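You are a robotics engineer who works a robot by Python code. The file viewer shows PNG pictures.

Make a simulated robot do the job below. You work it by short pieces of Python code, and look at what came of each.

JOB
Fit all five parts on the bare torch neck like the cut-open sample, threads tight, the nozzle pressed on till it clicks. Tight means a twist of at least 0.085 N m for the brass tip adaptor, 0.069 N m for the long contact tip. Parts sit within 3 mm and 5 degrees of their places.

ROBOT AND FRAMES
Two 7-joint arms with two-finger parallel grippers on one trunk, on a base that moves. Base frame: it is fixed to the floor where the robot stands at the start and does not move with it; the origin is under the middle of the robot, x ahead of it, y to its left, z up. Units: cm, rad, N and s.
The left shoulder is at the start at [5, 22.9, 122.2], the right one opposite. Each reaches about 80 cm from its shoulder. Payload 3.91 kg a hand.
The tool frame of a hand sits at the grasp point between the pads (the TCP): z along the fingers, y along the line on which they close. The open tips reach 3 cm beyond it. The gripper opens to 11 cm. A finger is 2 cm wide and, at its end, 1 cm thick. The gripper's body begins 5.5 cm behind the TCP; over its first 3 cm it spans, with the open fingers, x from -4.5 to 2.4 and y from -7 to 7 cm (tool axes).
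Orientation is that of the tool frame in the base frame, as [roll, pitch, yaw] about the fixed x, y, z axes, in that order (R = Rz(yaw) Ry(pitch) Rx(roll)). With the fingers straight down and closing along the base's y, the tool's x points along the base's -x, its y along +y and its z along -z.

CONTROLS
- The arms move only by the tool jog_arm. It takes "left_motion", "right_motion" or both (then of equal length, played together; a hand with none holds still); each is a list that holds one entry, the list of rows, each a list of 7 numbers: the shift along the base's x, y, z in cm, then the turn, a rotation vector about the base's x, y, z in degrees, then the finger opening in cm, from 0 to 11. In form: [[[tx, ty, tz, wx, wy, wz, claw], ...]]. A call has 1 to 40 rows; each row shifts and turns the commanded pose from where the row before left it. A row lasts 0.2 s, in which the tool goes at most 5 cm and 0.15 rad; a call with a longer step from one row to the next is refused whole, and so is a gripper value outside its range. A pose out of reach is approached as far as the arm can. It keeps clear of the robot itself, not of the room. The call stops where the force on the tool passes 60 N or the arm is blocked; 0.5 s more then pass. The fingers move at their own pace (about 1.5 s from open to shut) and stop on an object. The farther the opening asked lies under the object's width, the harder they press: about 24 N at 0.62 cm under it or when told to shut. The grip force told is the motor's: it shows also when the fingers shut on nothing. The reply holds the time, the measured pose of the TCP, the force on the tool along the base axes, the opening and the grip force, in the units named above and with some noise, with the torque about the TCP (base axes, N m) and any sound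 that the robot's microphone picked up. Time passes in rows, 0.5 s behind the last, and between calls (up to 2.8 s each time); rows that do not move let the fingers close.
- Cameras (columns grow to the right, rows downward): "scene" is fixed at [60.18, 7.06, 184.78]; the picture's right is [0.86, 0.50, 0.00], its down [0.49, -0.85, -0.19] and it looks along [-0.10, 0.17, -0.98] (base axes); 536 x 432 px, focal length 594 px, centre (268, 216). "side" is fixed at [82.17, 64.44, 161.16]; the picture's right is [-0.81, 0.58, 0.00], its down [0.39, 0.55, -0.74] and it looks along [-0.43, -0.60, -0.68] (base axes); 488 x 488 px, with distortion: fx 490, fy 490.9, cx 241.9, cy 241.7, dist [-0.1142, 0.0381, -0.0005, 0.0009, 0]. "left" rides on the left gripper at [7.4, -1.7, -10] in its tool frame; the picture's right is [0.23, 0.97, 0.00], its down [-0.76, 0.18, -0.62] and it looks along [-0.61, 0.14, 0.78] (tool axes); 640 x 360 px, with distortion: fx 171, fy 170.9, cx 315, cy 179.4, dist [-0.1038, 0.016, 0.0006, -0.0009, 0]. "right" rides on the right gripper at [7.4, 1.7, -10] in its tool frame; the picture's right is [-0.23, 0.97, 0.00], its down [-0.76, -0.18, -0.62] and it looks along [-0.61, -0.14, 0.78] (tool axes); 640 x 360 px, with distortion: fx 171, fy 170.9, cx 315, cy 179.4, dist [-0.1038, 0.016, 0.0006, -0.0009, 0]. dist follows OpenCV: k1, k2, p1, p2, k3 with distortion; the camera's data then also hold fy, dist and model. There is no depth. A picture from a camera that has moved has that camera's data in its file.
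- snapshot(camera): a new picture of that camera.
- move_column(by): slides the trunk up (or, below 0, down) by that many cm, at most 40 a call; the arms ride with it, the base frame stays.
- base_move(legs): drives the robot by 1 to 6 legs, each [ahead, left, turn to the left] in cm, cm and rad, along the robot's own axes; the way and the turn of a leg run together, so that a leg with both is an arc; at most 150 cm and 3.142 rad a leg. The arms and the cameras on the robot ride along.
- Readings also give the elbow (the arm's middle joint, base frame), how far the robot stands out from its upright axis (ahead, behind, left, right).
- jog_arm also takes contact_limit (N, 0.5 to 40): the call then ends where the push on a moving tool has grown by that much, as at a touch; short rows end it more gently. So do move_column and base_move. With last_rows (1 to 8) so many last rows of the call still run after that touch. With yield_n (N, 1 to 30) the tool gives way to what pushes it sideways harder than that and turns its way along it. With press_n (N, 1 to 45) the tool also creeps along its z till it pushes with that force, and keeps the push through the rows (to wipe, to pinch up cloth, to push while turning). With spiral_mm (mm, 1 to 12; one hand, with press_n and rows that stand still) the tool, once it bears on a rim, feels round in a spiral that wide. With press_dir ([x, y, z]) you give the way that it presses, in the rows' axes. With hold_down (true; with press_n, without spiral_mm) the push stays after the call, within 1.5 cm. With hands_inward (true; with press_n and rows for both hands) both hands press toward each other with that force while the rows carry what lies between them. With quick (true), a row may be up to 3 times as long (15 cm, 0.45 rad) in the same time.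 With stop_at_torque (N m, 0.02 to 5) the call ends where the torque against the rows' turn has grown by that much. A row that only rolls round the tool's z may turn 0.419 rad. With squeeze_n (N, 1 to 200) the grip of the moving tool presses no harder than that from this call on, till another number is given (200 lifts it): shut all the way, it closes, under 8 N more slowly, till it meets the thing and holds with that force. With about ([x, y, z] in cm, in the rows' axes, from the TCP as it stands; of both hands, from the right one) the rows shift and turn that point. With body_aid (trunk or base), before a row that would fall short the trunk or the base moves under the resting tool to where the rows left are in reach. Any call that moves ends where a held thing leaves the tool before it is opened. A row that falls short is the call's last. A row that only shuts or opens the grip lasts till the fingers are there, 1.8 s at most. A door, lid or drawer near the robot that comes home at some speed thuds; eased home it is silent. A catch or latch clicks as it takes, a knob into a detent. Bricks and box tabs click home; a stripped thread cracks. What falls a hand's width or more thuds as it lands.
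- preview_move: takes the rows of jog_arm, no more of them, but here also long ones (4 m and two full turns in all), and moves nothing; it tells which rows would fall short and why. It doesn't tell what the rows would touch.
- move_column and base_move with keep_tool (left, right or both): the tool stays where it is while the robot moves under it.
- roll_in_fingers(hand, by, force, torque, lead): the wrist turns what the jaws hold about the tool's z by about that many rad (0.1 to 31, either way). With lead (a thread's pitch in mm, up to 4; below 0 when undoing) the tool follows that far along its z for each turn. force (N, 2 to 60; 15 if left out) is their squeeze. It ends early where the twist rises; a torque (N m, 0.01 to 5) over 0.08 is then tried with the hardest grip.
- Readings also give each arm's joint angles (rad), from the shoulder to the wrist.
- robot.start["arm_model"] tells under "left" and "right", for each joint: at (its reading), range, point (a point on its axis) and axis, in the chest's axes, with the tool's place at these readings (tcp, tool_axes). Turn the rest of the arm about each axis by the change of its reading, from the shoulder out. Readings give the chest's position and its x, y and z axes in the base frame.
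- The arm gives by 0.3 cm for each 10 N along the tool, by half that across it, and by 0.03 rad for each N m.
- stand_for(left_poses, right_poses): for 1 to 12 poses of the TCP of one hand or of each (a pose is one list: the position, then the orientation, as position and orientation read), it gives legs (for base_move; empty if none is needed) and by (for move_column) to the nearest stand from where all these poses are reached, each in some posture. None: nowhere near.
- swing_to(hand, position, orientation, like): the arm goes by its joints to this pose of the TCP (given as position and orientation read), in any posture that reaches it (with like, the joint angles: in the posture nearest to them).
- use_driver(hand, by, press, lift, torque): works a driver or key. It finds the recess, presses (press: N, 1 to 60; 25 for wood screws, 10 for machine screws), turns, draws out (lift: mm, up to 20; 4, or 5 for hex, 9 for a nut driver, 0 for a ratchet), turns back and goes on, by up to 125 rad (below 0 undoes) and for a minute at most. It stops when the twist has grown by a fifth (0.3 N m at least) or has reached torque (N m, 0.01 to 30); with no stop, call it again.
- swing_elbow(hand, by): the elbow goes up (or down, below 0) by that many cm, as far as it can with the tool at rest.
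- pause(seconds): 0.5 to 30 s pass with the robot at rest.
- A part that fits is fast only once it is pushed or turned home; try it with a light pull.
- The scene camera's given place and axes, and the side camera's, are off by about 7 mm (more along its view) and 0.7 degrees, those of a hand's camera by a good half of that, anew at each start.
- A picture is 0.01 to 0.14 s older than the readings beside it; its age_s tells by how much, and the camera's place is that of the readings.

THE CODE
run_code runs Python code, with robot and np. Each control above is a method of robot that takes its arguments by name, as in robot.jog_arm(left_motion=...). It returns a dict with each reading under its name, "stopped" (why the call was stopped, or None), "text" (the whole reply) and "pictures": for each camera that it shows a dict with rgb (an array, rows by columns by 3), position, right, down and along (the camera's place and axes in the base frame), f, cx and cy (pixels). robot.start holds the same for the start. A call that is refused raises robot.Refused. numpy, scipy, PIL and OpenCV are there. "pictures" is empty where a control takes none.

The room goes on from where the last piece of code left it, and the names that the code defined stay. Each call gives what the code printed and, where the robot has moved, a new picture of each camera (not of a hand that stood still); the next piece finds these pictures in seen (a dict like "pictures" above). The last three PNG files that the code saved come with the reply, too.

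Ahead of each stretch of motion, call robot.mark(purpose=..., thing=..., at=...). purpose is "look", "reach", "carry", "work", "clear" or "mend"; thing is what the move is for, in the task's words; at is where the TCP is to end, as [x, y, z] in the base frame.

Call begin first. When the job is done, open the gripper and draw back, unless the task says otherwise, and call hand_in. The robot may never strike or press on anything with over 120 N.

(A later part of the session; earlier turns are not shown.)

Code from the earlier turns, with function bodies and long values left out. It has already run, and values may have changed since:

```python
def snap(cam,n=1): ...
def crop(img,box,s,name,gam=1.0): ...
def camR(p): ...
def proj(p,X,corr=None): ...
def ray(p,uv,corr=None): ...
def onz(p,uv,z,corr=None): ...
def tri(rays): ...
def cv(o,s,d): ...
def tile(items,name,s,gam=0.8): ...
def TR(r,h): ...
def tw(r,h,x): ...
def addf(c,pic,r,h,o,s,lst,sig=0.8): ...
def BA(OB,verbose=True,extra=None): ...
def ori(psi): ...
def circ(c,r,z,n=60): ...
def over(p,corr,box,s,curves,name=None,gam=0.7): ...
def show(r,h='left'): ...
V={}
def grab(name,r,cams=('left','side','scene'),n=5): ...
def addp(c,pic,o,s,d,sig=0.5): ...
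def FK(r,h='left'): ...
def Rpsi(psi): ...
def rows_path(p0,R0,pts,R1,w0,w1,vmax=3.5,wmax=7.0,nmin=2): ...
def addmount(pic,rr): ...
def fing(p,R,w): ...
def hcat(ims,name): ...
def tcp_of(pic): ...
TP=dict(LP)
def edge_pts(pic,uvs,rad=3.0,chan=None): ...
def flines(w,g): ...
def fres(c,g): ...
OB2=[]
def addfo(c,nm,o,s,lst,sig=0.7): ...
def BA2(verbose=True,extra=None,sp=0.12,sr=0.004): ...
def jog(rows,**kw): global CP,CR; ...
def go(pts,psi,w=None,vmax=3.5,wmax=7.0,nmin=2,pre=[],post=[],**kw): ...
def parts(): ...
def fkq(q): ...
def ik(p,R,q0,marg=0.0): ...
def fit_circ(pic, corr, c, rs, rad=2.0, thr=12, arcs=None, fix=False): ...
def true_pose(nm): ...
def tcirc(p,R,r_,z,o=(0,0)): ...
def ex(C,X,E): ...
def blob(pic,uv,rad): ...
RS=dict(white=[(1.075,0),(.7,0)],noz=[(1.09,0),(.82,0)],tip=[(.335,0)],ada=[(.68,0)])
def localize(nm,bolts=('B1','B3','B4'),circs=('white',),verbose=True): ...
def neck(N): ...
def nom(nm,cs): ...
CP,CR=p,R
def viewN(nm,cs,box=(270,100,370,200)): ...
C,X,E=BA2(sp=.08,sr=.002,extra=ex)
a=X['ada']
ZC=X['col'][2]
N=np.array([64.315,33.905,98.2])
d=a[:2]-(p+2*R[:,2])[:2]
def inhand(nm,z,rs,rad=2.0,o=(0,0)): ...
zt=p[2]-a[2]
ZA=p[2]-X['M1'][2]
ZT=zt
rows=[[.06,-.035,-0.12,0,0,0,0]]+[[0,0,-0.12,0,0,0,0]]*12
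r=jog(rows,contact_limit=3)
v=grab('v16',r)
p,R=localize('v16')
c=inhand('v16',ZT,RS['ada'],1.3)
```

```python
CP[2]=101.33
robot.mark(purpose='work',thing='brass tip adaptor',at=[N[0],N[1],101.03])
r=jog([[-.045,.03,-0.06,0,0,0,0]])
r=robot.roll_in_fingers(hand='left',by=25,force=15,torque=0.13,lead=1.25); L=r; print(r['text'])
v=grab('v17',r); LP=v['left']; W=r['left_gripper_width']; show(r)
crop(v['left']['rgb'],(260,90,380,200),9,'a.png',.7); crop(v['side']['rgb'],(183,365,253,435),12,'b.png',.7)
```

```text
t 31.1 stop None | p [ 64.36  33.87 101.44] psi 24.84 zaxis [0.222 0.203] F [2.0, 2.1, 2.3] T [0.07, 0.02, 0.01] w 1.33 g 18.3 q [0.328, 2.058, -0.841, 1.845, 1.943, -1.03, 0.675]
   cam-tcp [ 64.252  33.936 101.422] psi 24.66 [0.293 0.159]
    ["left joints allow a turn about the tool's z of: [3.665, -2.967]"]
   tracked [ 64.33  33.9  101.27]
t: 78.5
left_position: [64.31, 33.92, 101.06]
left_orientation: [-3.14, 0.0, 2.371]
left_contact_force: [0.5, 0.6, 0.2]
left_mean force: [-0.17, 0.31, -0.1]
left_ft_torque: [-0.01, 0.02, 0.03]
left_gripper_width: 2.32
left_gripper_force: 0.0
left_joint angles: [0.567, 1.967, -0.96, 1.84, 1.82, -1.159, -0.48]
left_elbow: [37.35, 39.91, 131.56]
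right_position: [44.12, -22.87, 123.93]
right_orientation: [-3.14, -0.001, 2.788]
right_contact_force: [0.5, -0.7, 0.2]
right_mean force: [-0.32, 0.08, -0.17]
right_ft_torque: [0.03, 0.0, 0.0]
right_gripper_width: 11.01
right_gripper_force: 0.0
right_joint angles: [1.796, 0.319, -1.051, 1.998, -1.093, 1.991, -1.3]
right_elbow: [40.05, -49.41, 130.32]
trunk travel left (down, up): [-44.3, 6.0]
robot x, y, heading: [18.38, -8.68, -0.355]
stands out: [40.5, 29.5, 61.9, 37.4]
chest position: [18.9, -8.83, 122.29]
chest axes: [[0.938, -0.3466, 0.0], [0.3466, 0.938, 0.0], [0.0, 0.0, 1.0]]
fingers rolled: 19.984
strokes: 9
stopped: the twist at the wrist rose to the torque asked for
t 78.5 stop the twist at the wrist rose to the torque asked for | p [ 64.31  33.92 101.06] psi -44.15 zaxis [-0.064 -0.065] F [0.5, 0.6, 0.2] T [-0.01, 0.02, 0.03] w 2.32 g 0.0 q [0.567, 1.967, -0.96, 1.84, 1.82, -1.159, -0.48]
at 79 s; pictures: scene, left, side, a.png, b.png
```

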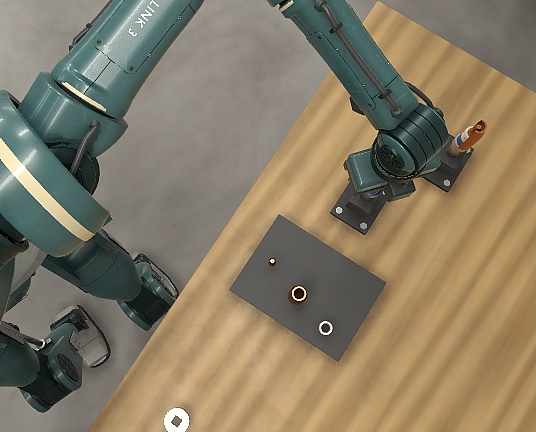

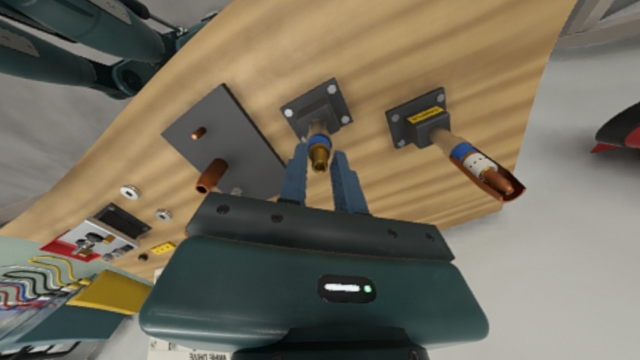

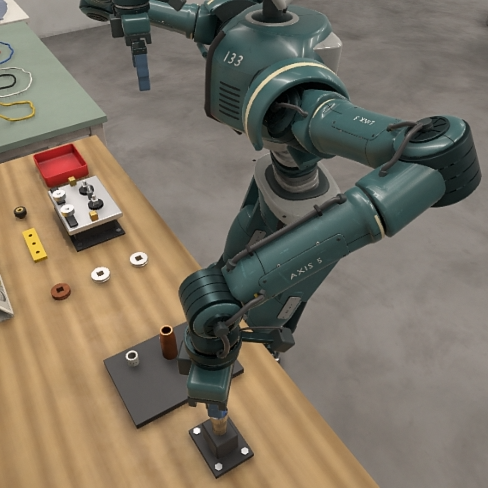

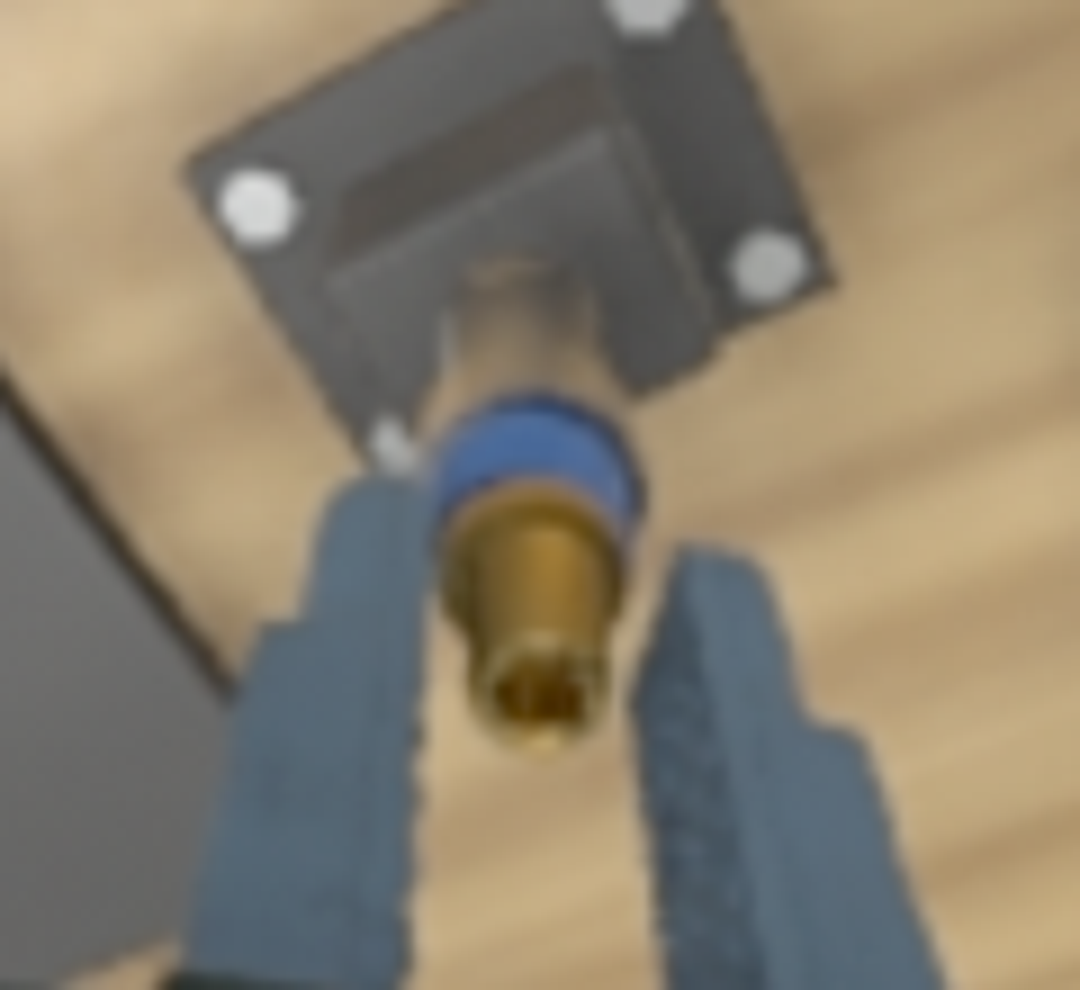

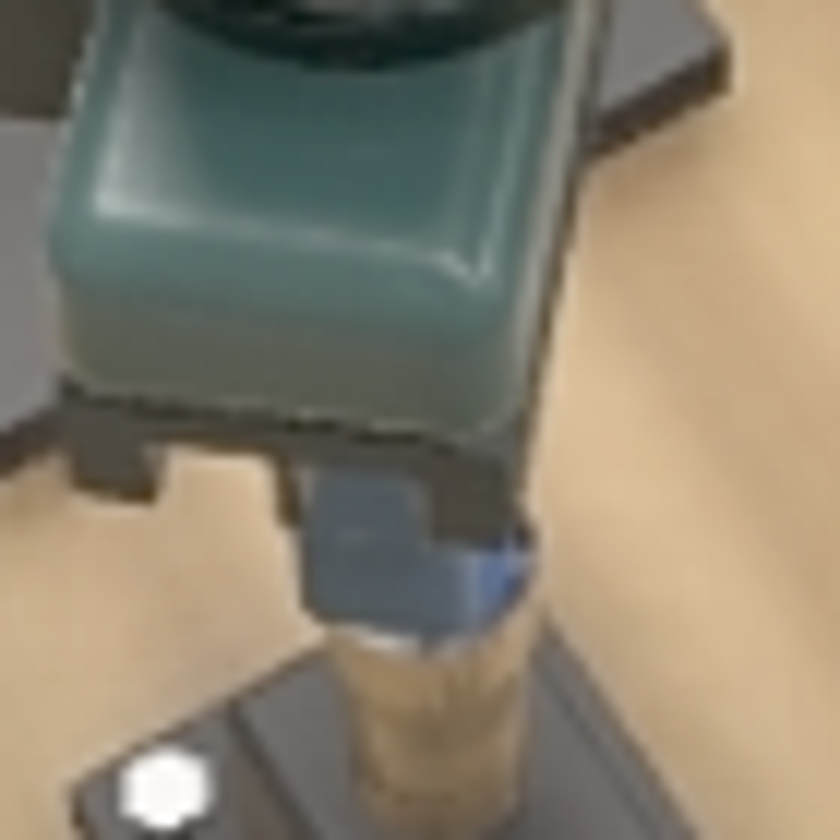

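```python
p,R=localize('v17',('B1','B2','B4','S1','S4','S3'),())
pic=v['left']
for k in('B1','B2','B4','S1','S4','S3'):
    uv=proj(pic,X[k],C['left'])[0]; rad=np.linalg.norm(proj(pic,circ(X[k],.62,X[k][2]),C['left'])-uv,axis=1).mean(); OB2.append(('left',pic,k,blob(pic,uv,rad)[0],.3))
SC=(X['S1']+X['S3'])/2; print(SC,X['stip'])
cur=[circ(SC,1.38,ZC),circ(SC,1.15,ZC+1.41),circ(SC,1.07,ZC+1.8),circ(SC,1.07,ZC+3.82),circ(SC,.335,97.2+2.67+2.72),circ(SC,1.09,ZC+6.91)]
hcat([over(pic,C['left'],(435,130,535,210),8,nom('v17',cur)),over(pic,C['left'],(435,130,535,210),8,[])],'a.png')
over(pic,C['left'],(290,120,350,180),14,nom('v17',[circ(N,1.38,ZC),circ(N,1.15,ZC+1.41),circ(N,.675,97.2+2.67)]),'b.png')
crop(pic['rgb'],(440,135,530,205),15,'c.png',.8)
```

```text
B1 [-0.662  0.614] area 0.85 contrast 89
   B2 [-0.615  0.745] area 0.84 contrast 87
   B4 [-0.68   0.487] area 0.84 contrast 129
   S1 [1.211 0.452] area 0.98 contrast 58
   S4 [-0.473  0.826] area 0.81 contrast 50
   S3 [0.002 1.792] area 1.07 contrast 52
true [ 64.268  33.941 101.052] tilt [-0.113 -0.034] tip axis [64.262 33.939 98.052] res [ 0.196 -0.008  0.183 -0.174  0.239  0.075 -1.555  0.15   0.08  -0.243 -0.37  -1.239]
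[73.091 47.393 86.245] [ 73.091  47.385 102.45 ]
at 79 s; pictures: a.png, b.png, c.png
```

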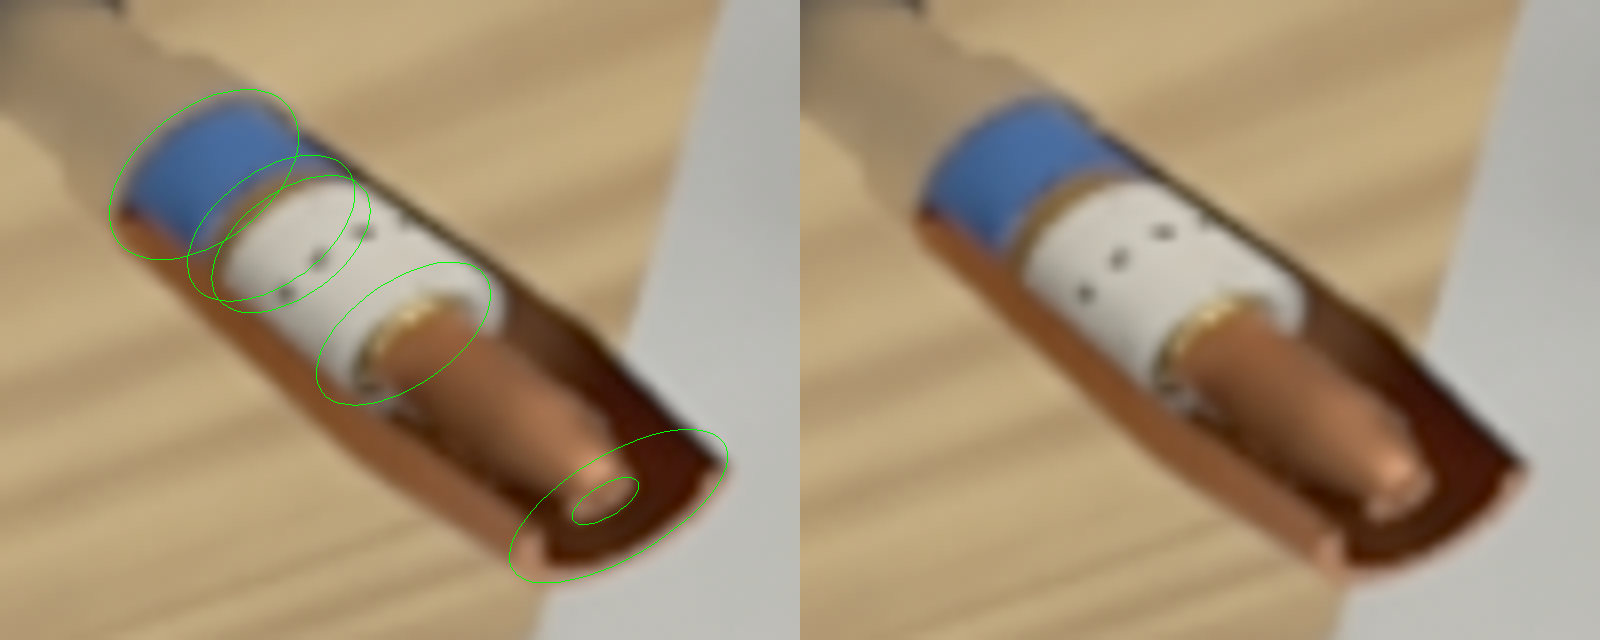

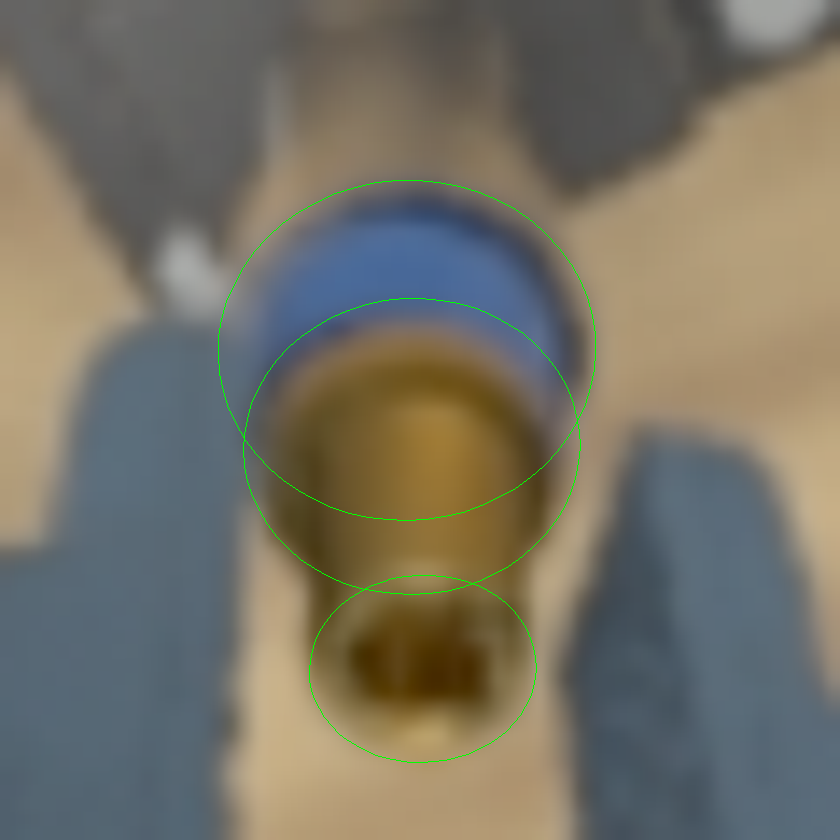

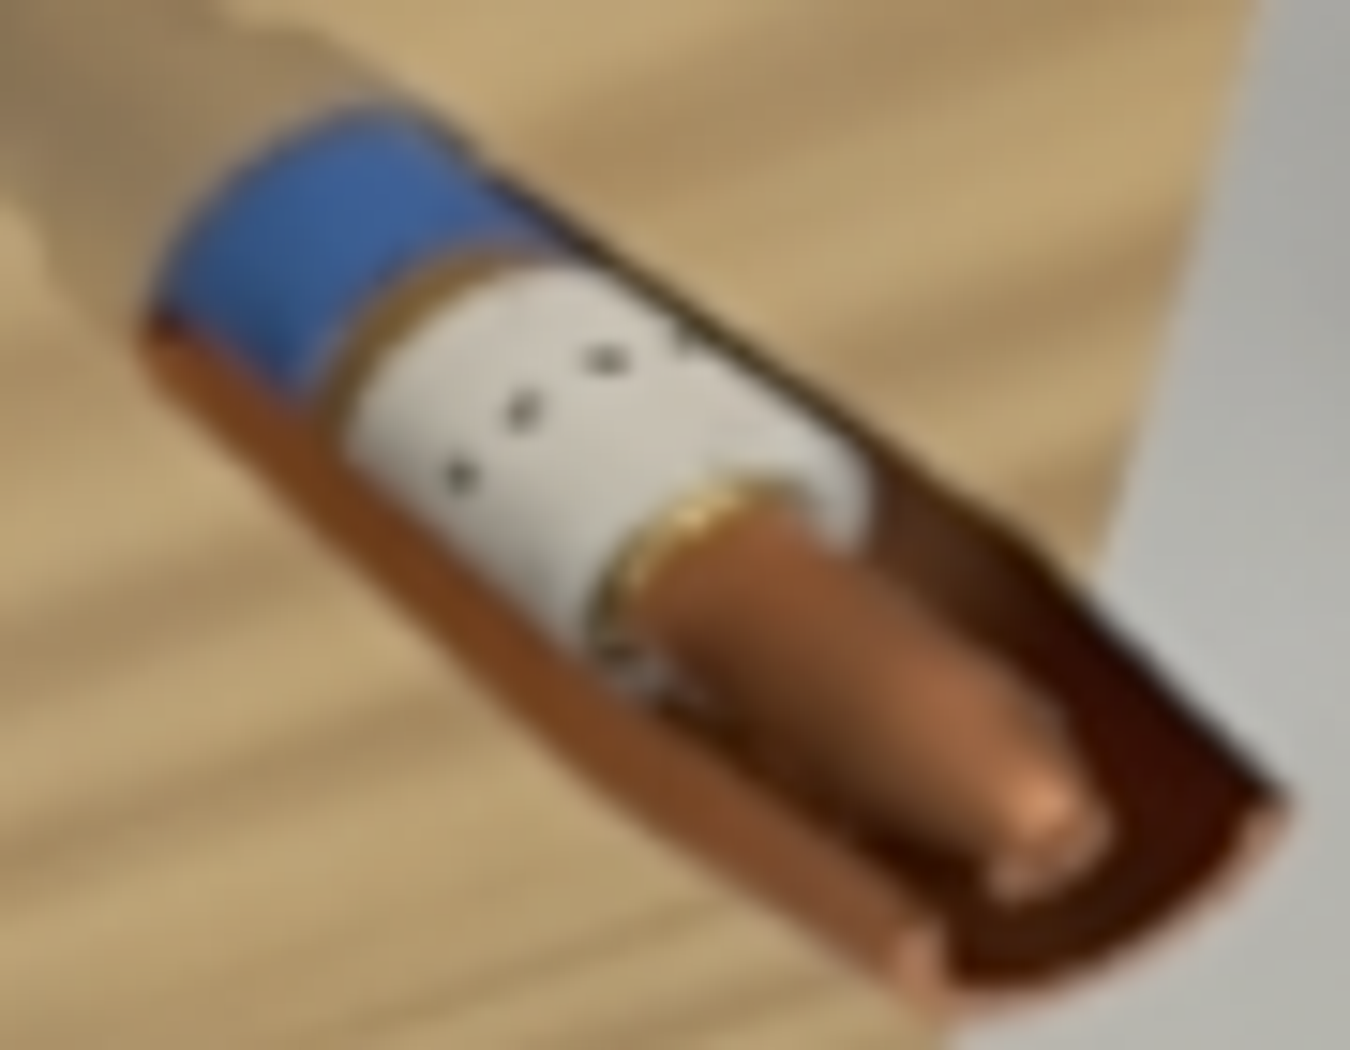

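```python
OB2=[o for o in OB2 if not(o[1] is pic and o[2] in('S1','S3'))]
def cylz(nm,uv,c,rr):
    o,d=ray(V[nm]['left'],uv,C['left']); o=o+E[nm][:3]; q=o[:2]-c[:2]; A_=d[:2]@d[:2]; B=q@d[:2]; t=(-B-np.sqrt(B*B-A_*(q@q-rr*rr)))/A_; return (o+t*d)[2]
hs=cylz('v17',(435+318/8,130+260/8),SC,1.07)-cylz('v17',(440+440/15,135+320/15),SC,1.07); hm=cylz('v5',(170+284/5,20+547/5),X['white'],1.07)-X['M1'][2]
print('hole height sample',hs,'mat',hm)
if abs(hs-hm)<.2:
    CP=np.array([64.31,33.92,101.03]); CR=R; a=X['white']
    rows,_=rows_path(CP,CR,[[N[0],N[1],107],[67.5,20,103],[a[0],a[1],98],[a[0],a[1],91.8]],Rpsi(25),W,3.8,4,7.5)
    t=robot.preview_move(left_motion=[rows+[[0,0,-2.1,0,0,0,3.8]]])['text']; print(t,len(rows))
    if 'every row' in t:
        robot.mark(purpose='clear',thing='brass tip adaptor',at=[N[0],N[1],103.8])
        r=jog([[0,0,.5,0,0,1,2.8],[0,0,1.1,0,0,3,3.2],[0,0,1.2,0,0,4,3.4]])
        robot.mark(purpose='reach',thing='white gas diffuser',at=[a[0],a[1],89.8])
        r=go([[65,29,105],[a[0],a[1],100],[a[0],a[1],91.8]],25,3.8,vmax=4.3,wmax=7.5)
        v=grab('v18',r)
        over(v['left'],C['left'],(200,20,520,260),5,parts()[2:3]+parts()[5:],'a.png')
        over(v['side'],C['side'],(105,315,245,435),10,[circ(N,1.15,ZC+1.41),circ(N,.675,99.87)],'b.png')
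```

```text
hole height sample 0.9723079523094071 mat 1.011046600707374
every row is in reach 14
t 79.7 stop None | p [ 64.28  34.04 103.81] psi -35.84 zaxis [0.007 0.108] F [-0.3, -0.2, 0.3] T [0.01, 0.02, -0.02] w 3.52 g 0.1 q [0.578, 2.007, -0.904, 1.845, 1.862, -1.22, -0.351]
   cam-tcp [ 64.349  34.011 103.78 ] psi -35.85 [0.043 0.091]
    ["left joints allow a turn about the tool's z of: [2.618, -4.014]"]
   tracked [ 64.31  33.92 103.83]
t 82.6 stop None | p [68.97 12.24 91.84] psi 25.24 zaxis [-0.274 -0.091] F [-0.7, -0.2, 0.8] T [0.04, -0.02, -0.01] w 3.85 g 0.0 q [0.431, 1.117, -0.545, 1.881, 1.161, -1.634, 1.309]
   cam-tcp [68.839 12.328 91.684] psi 25.31 [-0.165 -0.098]
    ["left joints allow a turn about the tool's z of: [4.363, -1.92]"]
   tracked [68.895 12.406 91.8  ]
at 83 s; pictures: scene, left, side, a.png, b.png
```

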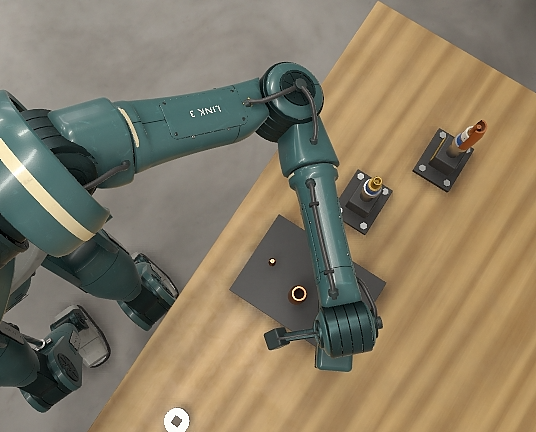

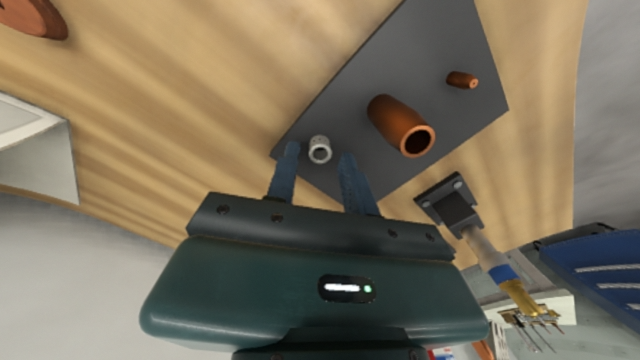

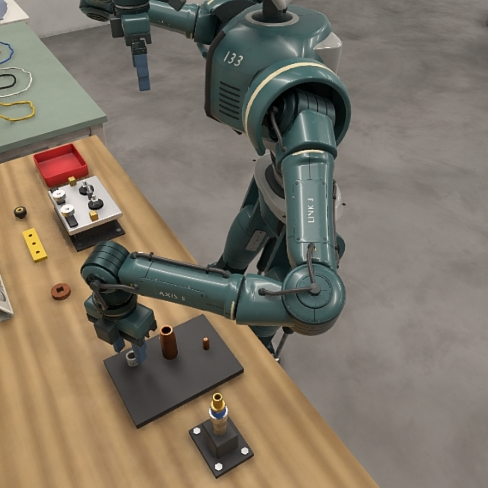

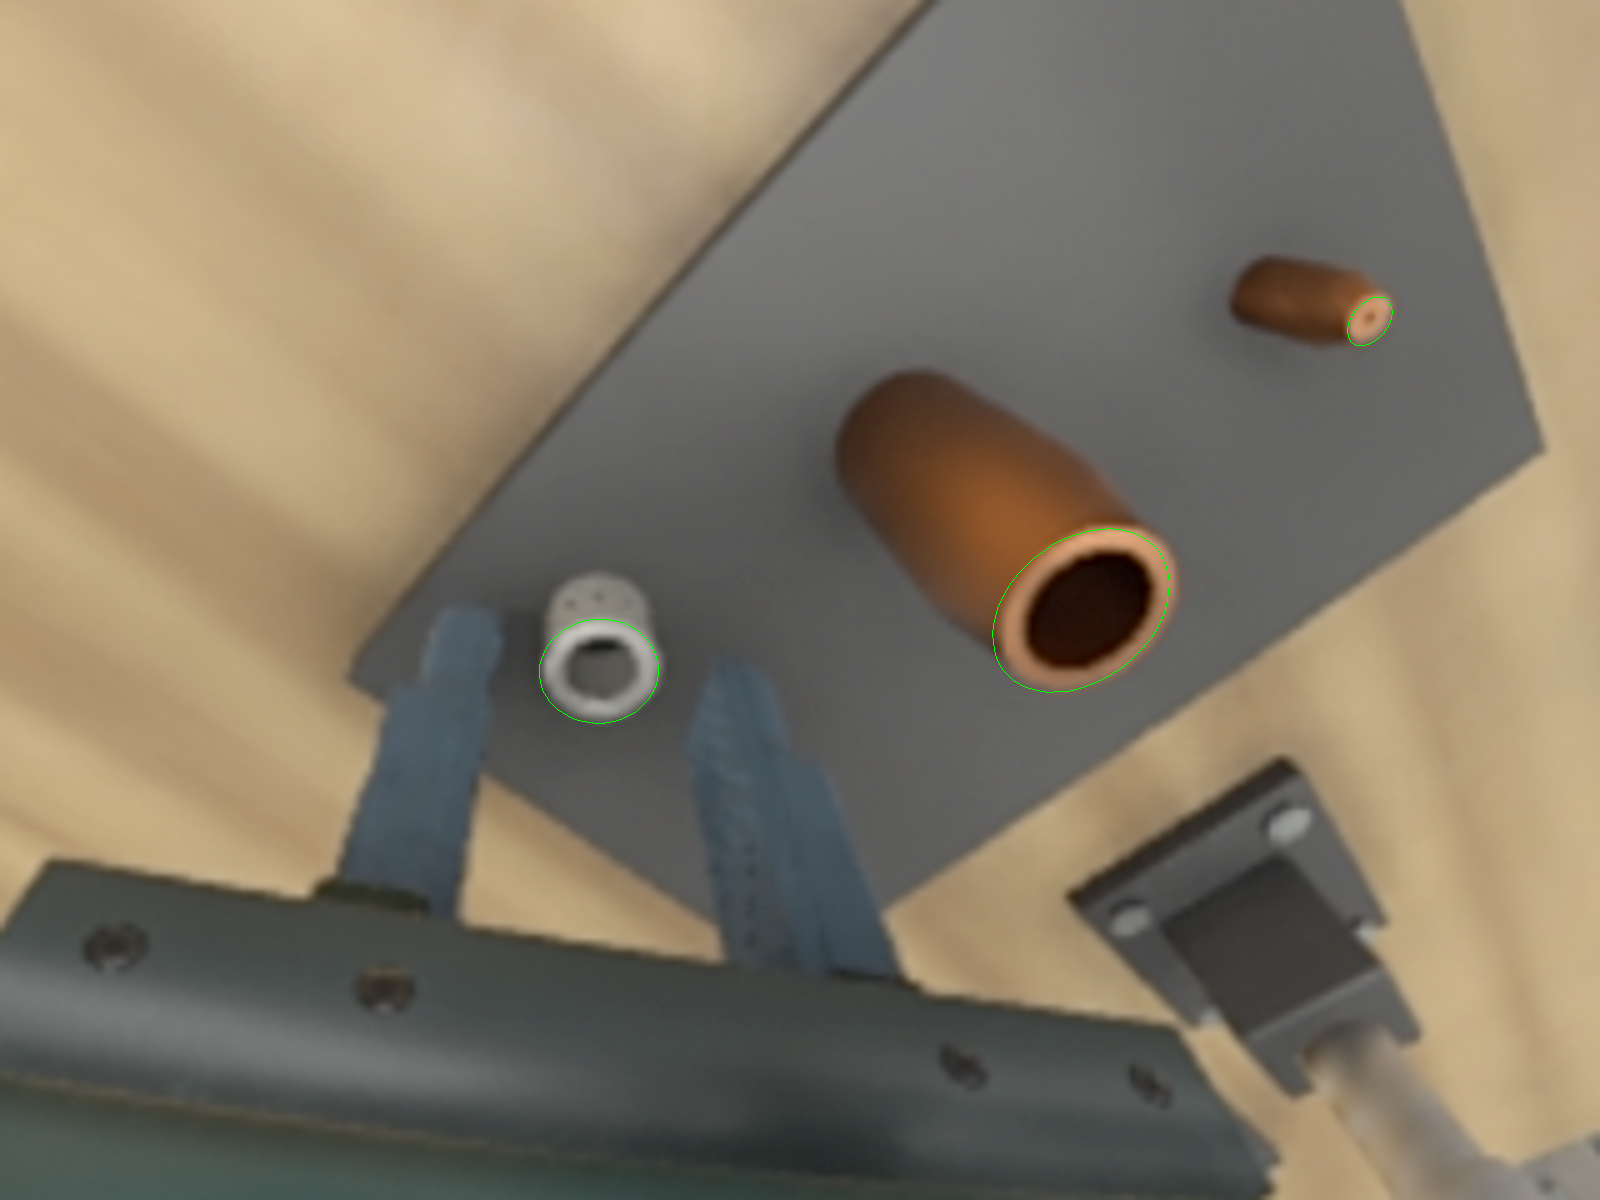

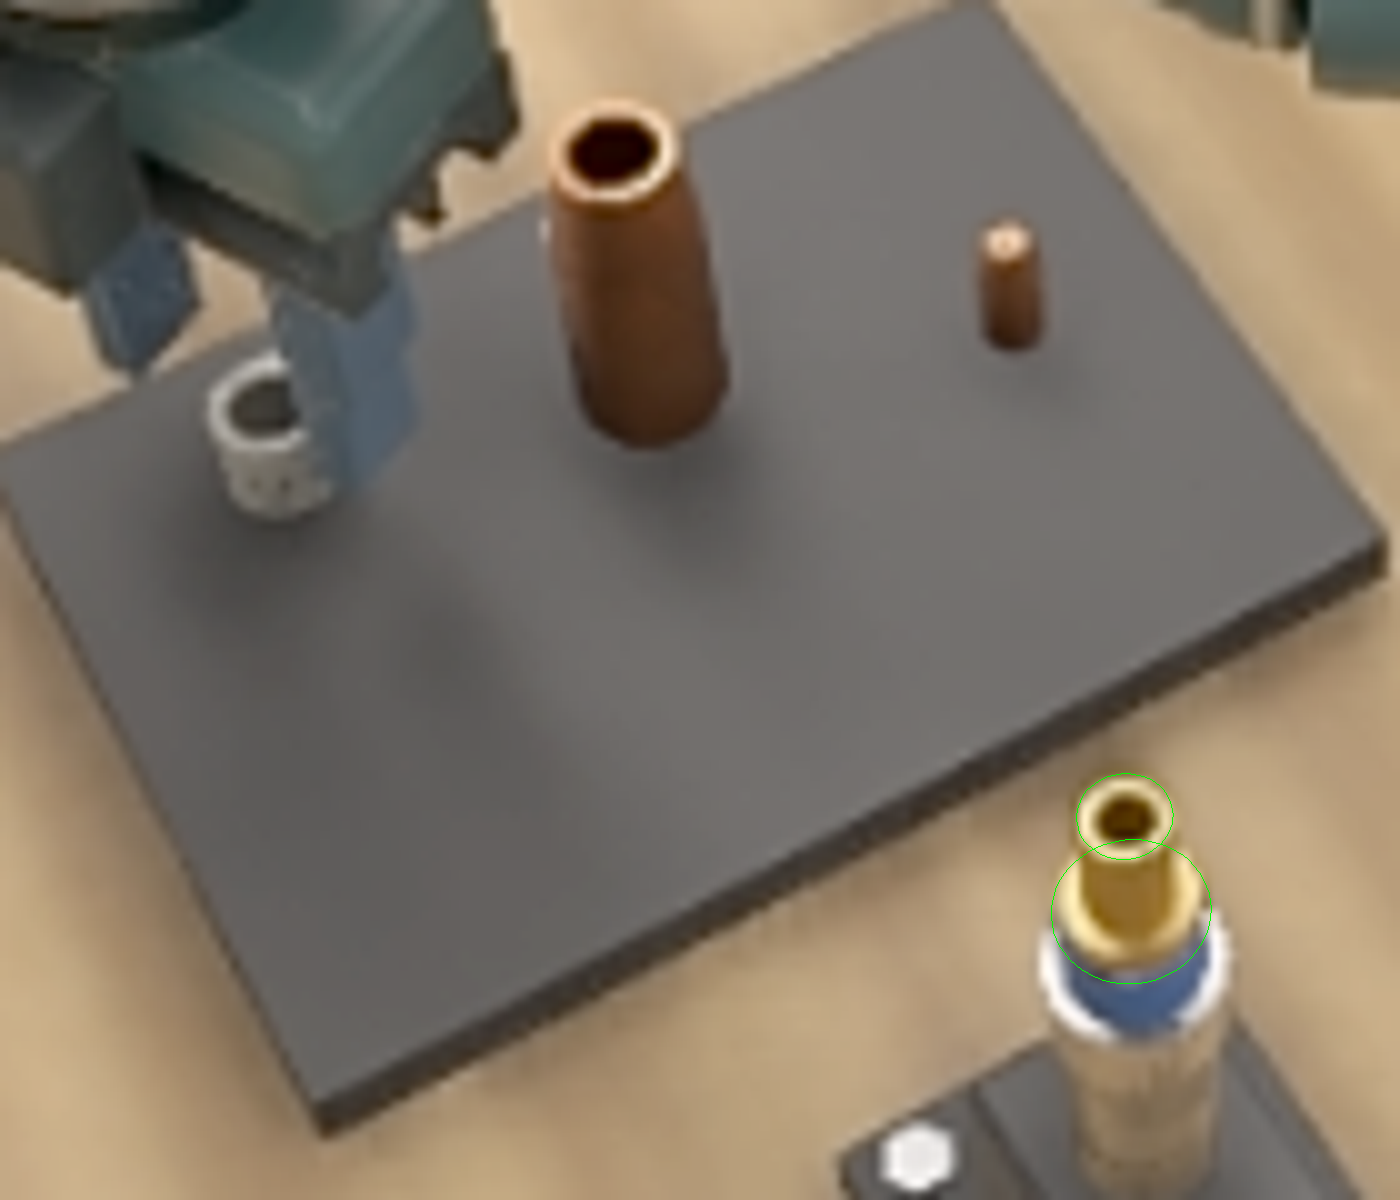

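```python
print(L['left_elbow'],L['chest position'])
p,R=localize('v18',('B3','B4'),('white','noz','tip'))
hcat([over(v['left'],C['left'],(475,245,555,325),10,nom('v18',[circ(N,1.38,ZC),circ(N,1.15,ZC+1.41),circ(N,.675,99.87)])),over(v['left'],C['left'],(475,245,555,325),10,[])],'a.png')
def armclear(r):
    e=np.array(r['left_elbow']); w=np.array(r['left_position'])+[0,0,19]; seg=e+np.linspace(0,1,50)[:,None]*(w-e)
    print('elbow',e,'forearm axis to neck top %.1f, sample top %.1f'%(np.linalg.norm(seg-[N[0],N[1],102.7],axis=1).min(),np.linalg.norm(seg-[SC[0],SC[1],102.7],axis=1).min()))
armclear(L)
```

```text
[47.95, 34.2, 110.1] [18.9, -8.84, 122.29]
   B3 [ 0.179 -0.211] area 0.67 contrast 48
   B4 [ 0.447 -0.392] area 0.71 contrast 65
   white [-0.074 -0.001  0.   ] [1.063 0.696] 96 0.10875029770463518
   noz [-0.088  0.039  0.   ] [1.084 0.818] 96 0.09455401819192308
   tip [-0.025 -0.059  0.   ] [0.326] 48 0.09315279994904939
true [68.904 12.313 91.694] tilt [-0.234 -0.078] tip axis [68.892 12.309 88.694] res [ 0.192 -0.103 -0.09   0.014  0.03   0.125 -0.637 -0.149  0.547  0.181]
elbow [ 47.95  34.2  110.1 ] forearm axis to neck top 13.9, sample top 28.3
at 83 s; pictures: a.png
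```

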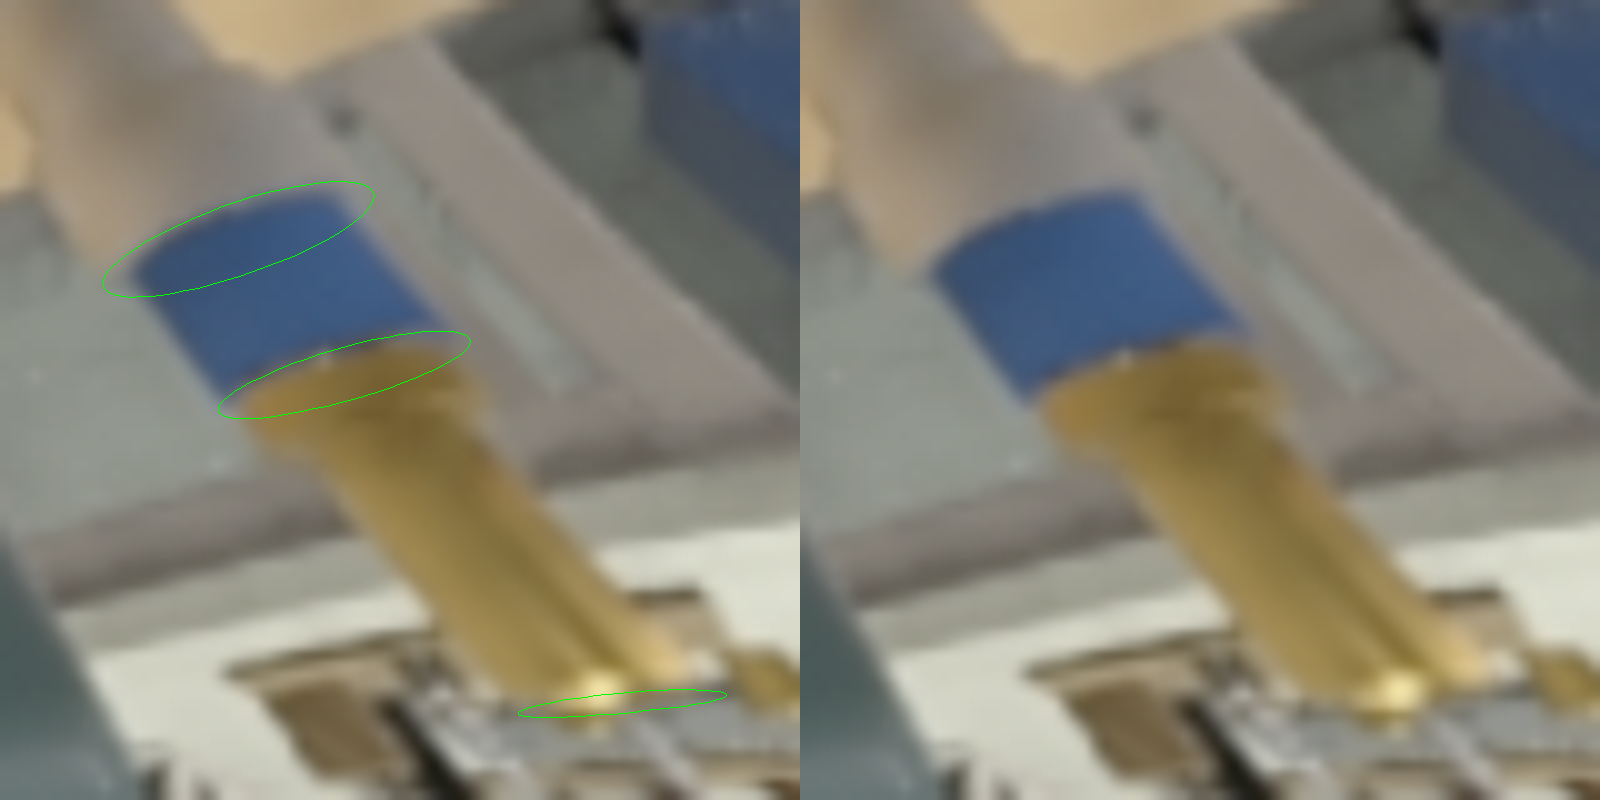

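```python
a=X['white']; CR=R
r=go([[a[0],a[1]+.05,89.85]],25,3.2,vmax=1.0)
v=grab('v19',r,('left',)); p,R=localize('v19',('B3','B4'),('white','noz','tip'))
d=a[:2]-(p+2*R[:,2])[:2]; print('off',d)
if np.linalg.norm(d)<.3:
    r=jog([[d[0]*.5,d[1]*.5,0,0,0,0,2.7],[0,0,0,0,0,0,0]],squeeze_n=14)
    v=grab('v20',r,('left',)); p,R=localize('v20',('B3','B4'),('noz','tip'))
    ZA=p[2]-X['M1'][2]; ZT=p[2]-a[2]; c=inhand('v20',ZT,RS['white'],1.3)
    if 1.8<r['left_gripper_width']<2.3 and np.linalg.norm(c[:2])<.2:
        robot.mark(purpose='carry',thing='white gas diffuser',at=[N[0],N[1],97.65+ZA])
        t=N[:2]-(Rpsi(25)@[c[0],0,0])[:2]; z1=99.85+ZA+.5
        r=go([[CP[0],CP[1],98],[67.5,25,106],[t[0],t[1],z1+1.6],[t[0],t[1],z1+.4]],25,vmax=4.3,post=[[0,0,-.25,0,0,0,0],[0,0,-.15,0,0,0,0]])
        v=grab('v21',r); p,R=localize('v21',circs=()); c=inhand('v21',ZT,RS['white'],1.3); armclear(r)
        viewN('v21',[circ(N,1.15,ZC+1.41),circ(N,.65,99.83),tcirc(p,R,1.07,ZT,c),tcirc(p,R,1.07,ZA,c)])
```

```text
t 83.6 stop None | p [68.82 12.43 89.88] psi 24.90 zaxis [0.149 0.359] F [-1.0, 0.3, 0.1] T [-0.03, 0.0, 0.01] w 3.34 g 0.0 q [0.4, 1.107, -0.562, 1.864, 1.124, -1.587, 1.297]
   cam-tcp [68.74  12.347 89.779] psi 24.73 [0.203 0.23 ]
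    ["left joints allow a turn about the tool's z of: [4.363, -1.92]"]
   tracked [68.895 12.456 89.85 ]
   B3 [-0.024 -0.04 ] area 0.71 contrast 52
   B4 [ 0.561 -0.398] area 0.65 contrast 68
   white [-0.099 -0.063  0.   ] [1.066 0.687] 96 0.19463178849314844
   noz [-0.084  0.001  0.   ] [1.086 0.825] 96 0.09713806558367782
   tip [-0.028 -0.078  0.   ] [0.313] 48 0.10334103771143432
true [68.812 12.379 89.78 ] tilt [0.163 0.262] tip axis [68.821 12.392 86.78 ] res [ 0.197 -0.316 -0.354 -0.011  0.07   0.385 -0.482 -0.158  0.669  0.143]
off [0.077 0.018]
t 84.5 stop None | p [68.97 12.42 89.82] psi 24.90 zaxis [0.149 0.359] F [-0.1, 0.1, 0.2] T [-0.02, 0.01, -0.01] w 1.98 g 11.2 q [0.401, 1.107, -0.562, 1.861, 1.124, -1.587, 1.293]
   cam-tcp [68.896 12.448 89.687] psi 24.87 [0.246 0.159]
    ["left joints allow a turn about the tool's z of: [4.363, -1.92]"]
   tracked [68.933 12.464 89.85 ]
   B3 [-0.517 -0.553] area 0.68 contrast 48
   B4 [-0.135 -0.708] area 0.69 contrast 68
   noz [-0.024 -0.065  0.   ] [1.074 0.815] 96 0.09746896849869
   tip [ 0.07  -0.162  0.   ] [0.316] 48 0.10082667246521558
true [68.912 12.479 89.722] tilt [0.158 0.27 ] tip axis [68.921 12.493 86.722] res [ 0.217 -0.031 -0.279  0.057 -0.18  -0.055  1.072  0.164]
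in hand [ 0.087 -0.02   1.531] [1.025 0.678] 91 0.20949371376463935
t 87.6 stop None | p [ 64.44  33.89 104.03] psi 24.90 zaxis [0.149 0.359] F [-0.4, 0.1, 0.4] T [0.02, -0.02, 0.0] w 1.97 g 14.2 q [0.524, 2.025, -0.878, 1.847, 1.881, -1.187, 0.703]
   cam-tcp [ 64.359  33.908 103.94 ] psi 24.92 [0.344 0.187]
    ["left joints allow a turn about the tool's z of: [3.665, -2.967]"]
   tracked [ 64.394  33.942 103.892]
   B1 [0.001 0.202] area 0.81 contrast 87
   B3 [-0.079  0.304] area 0.81 contrast 79
   B4 [0.016 0.45 ] area 0.83 contrast 116
true [ 64.353  33.877 103.943] tilt [0.254 0.219] tip axis [ 64.366  33.888 100.943] res [-0.055  0.022  0.071 -0.04  -0.044 -0.163]
in hand [0.051 0.024 1.531] [1.021 0.688] 73 0.2691435492052027
elbow [ 36.7   39.46 133.53] forearm axis to neck top 20.3, sample top 25.9
at 88 s; pictures: scene, left, side, a.png, b.png
```

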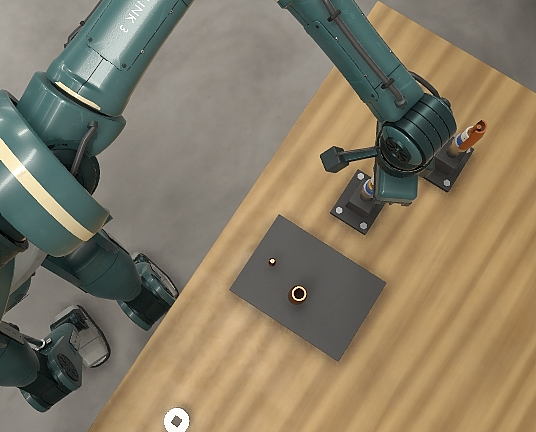

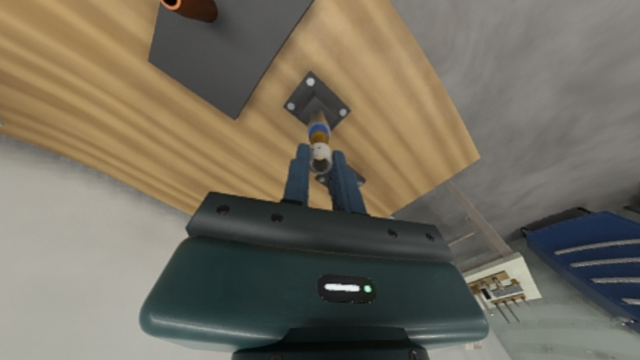

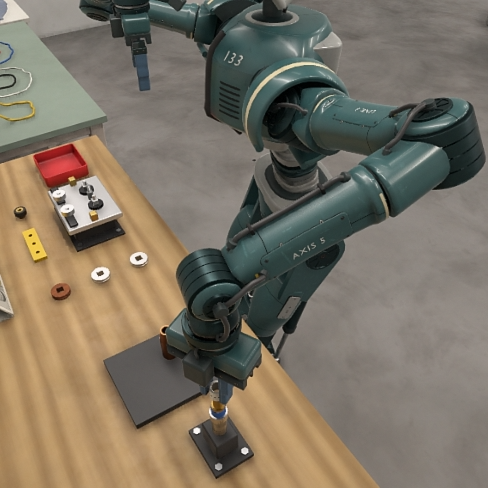

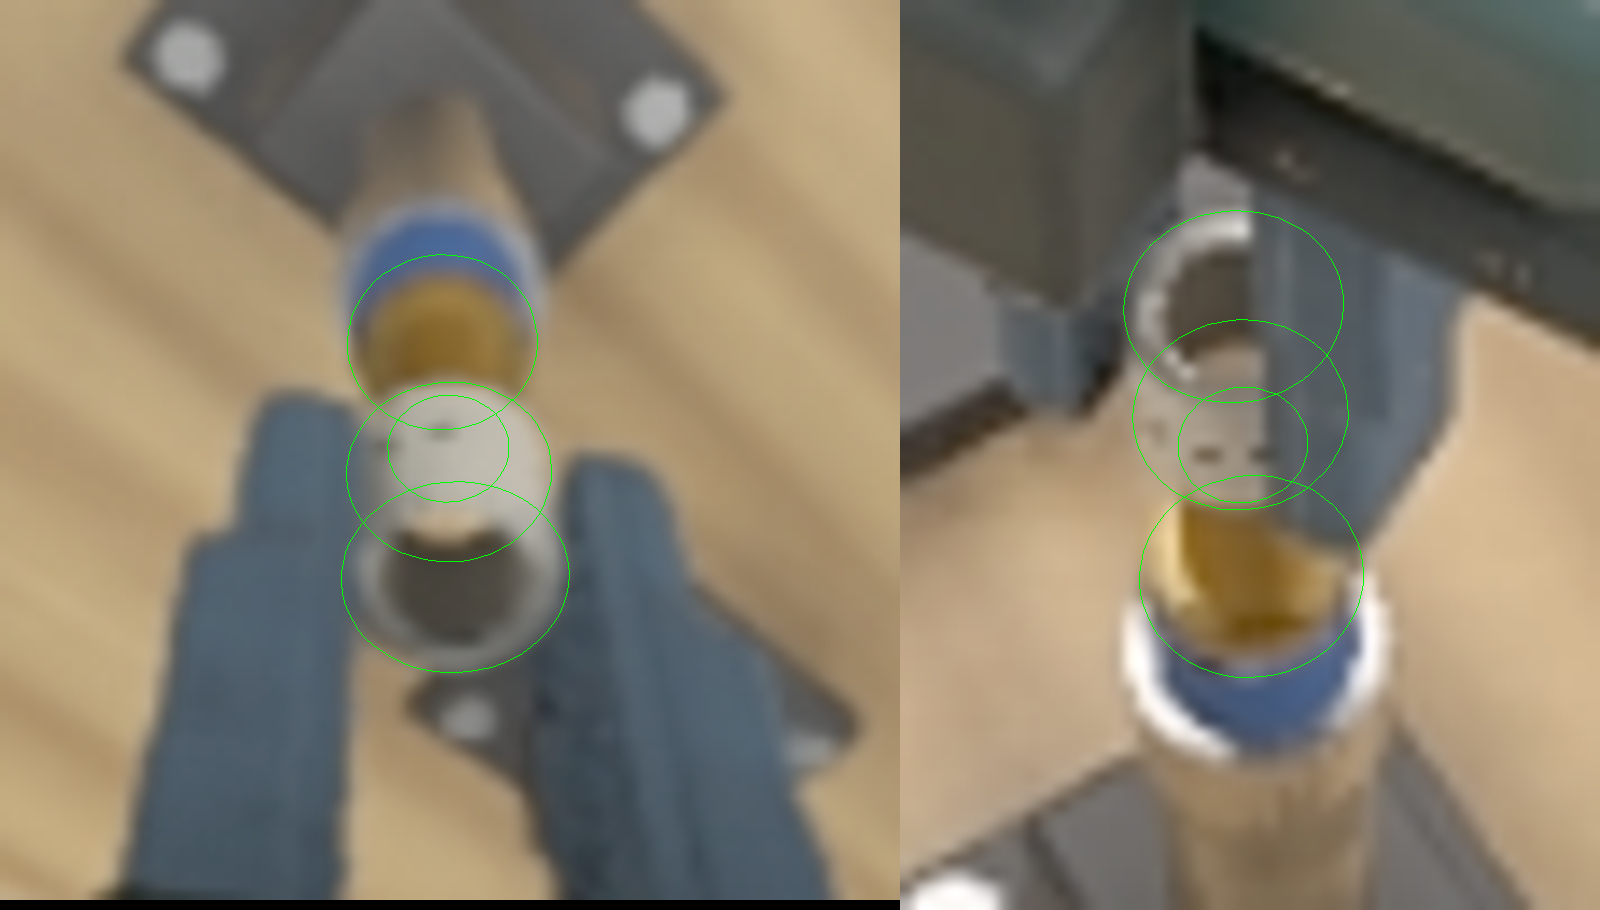

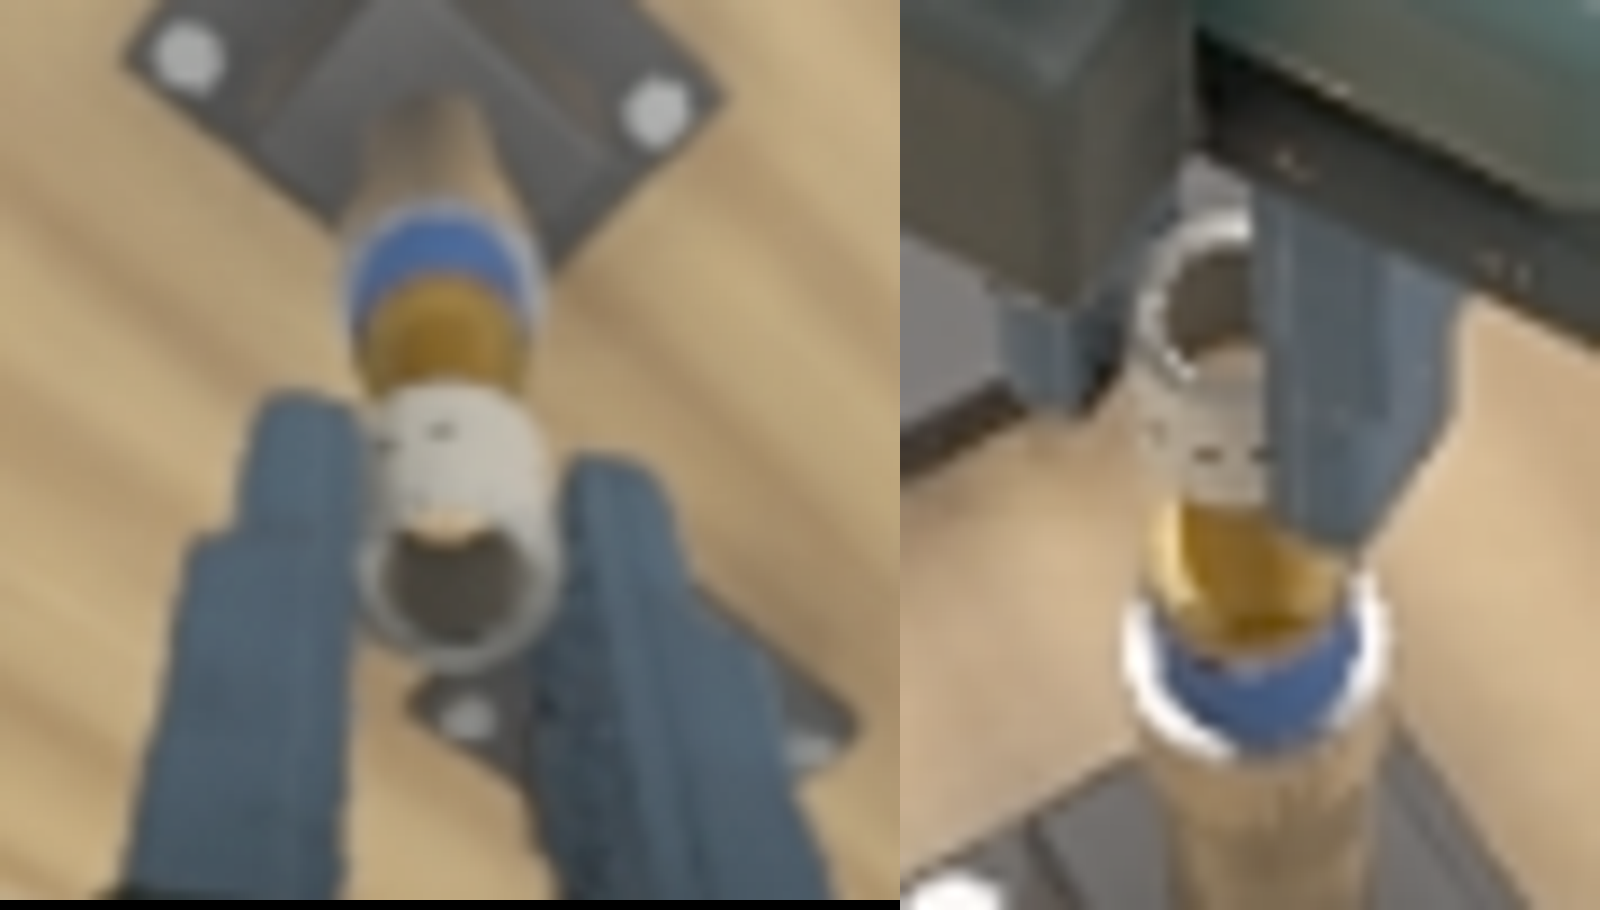

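```python
rows=[[-.005,.02,-0.2,0,0,0,0]]+[[0,0,-0.15,0,0,0,0]]*4+[[0,0,-0.3,0,0,0,0]]*5+[[0,0,-0.13,0,0,0,0]]*5
r=jog(rows,contact_limit=4)
v=grab('v22',r); p,R=localize('v22',circs=()); c=inhand('v22',ZT,RS['white'],1.3); print('bottom z',p[2]-ZA)
viewN('v22',[circ(N,1.15,ZC+1.41),circ(N,.65,99.83),tcirc(p,R,1.07,ZT,c),tcirc(p,R,1.07,ZA,c)])
```

```text
t 91.1 stop stopped in row 15 (left hand): the force on the tool changed by as much as was asked; the commanded pose now lies on the row's line, as far along as the tool got | p [ 64.44  33.97 101.37] psi 24.90 zaxis [0.149 0.359] F [-0.8, -0.5, 0.4] T [0.0, -0.01, -0.02] w 1.97 g 13.4 q [0.504, 1.99, -0.922, 1.843, 1.845, -1.126, 0.717]
   cam-tcp [ 64.496  34.029 101.318] psi 24.80 [0.212 0.208]
    ["left joints allow a turn about the tool's z of: [3.665, -2.967]", "stopped in row 15 (left hand): the force on the tool changed by as much as was asked; the commanded pose now lies on the row's line, as far along as the tool got"]
   tracked [ 64.389  33.962 100.942]
   B1 [0.053 1.343] area 0.82 contrast 79
   B3 [0.174 1.395] area 0.85 contrast 95
   B4 [0.108 1.626] area 0.85 contrast 122
true [ 64.371  33.903 101.314] tilt [0.159 0.218] tip axis [64.38  33.914 98.315] res [-0.094 -0.114  0.013 -0.136  0.023 -0.168]
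in hand [ 0.168 -0.001  1.531] [1.071 0.666] 67 0.31123686614877416
bottom z 97.77280611855463
at 91 s; pictures: scene, left, side, a.png, b.png
```

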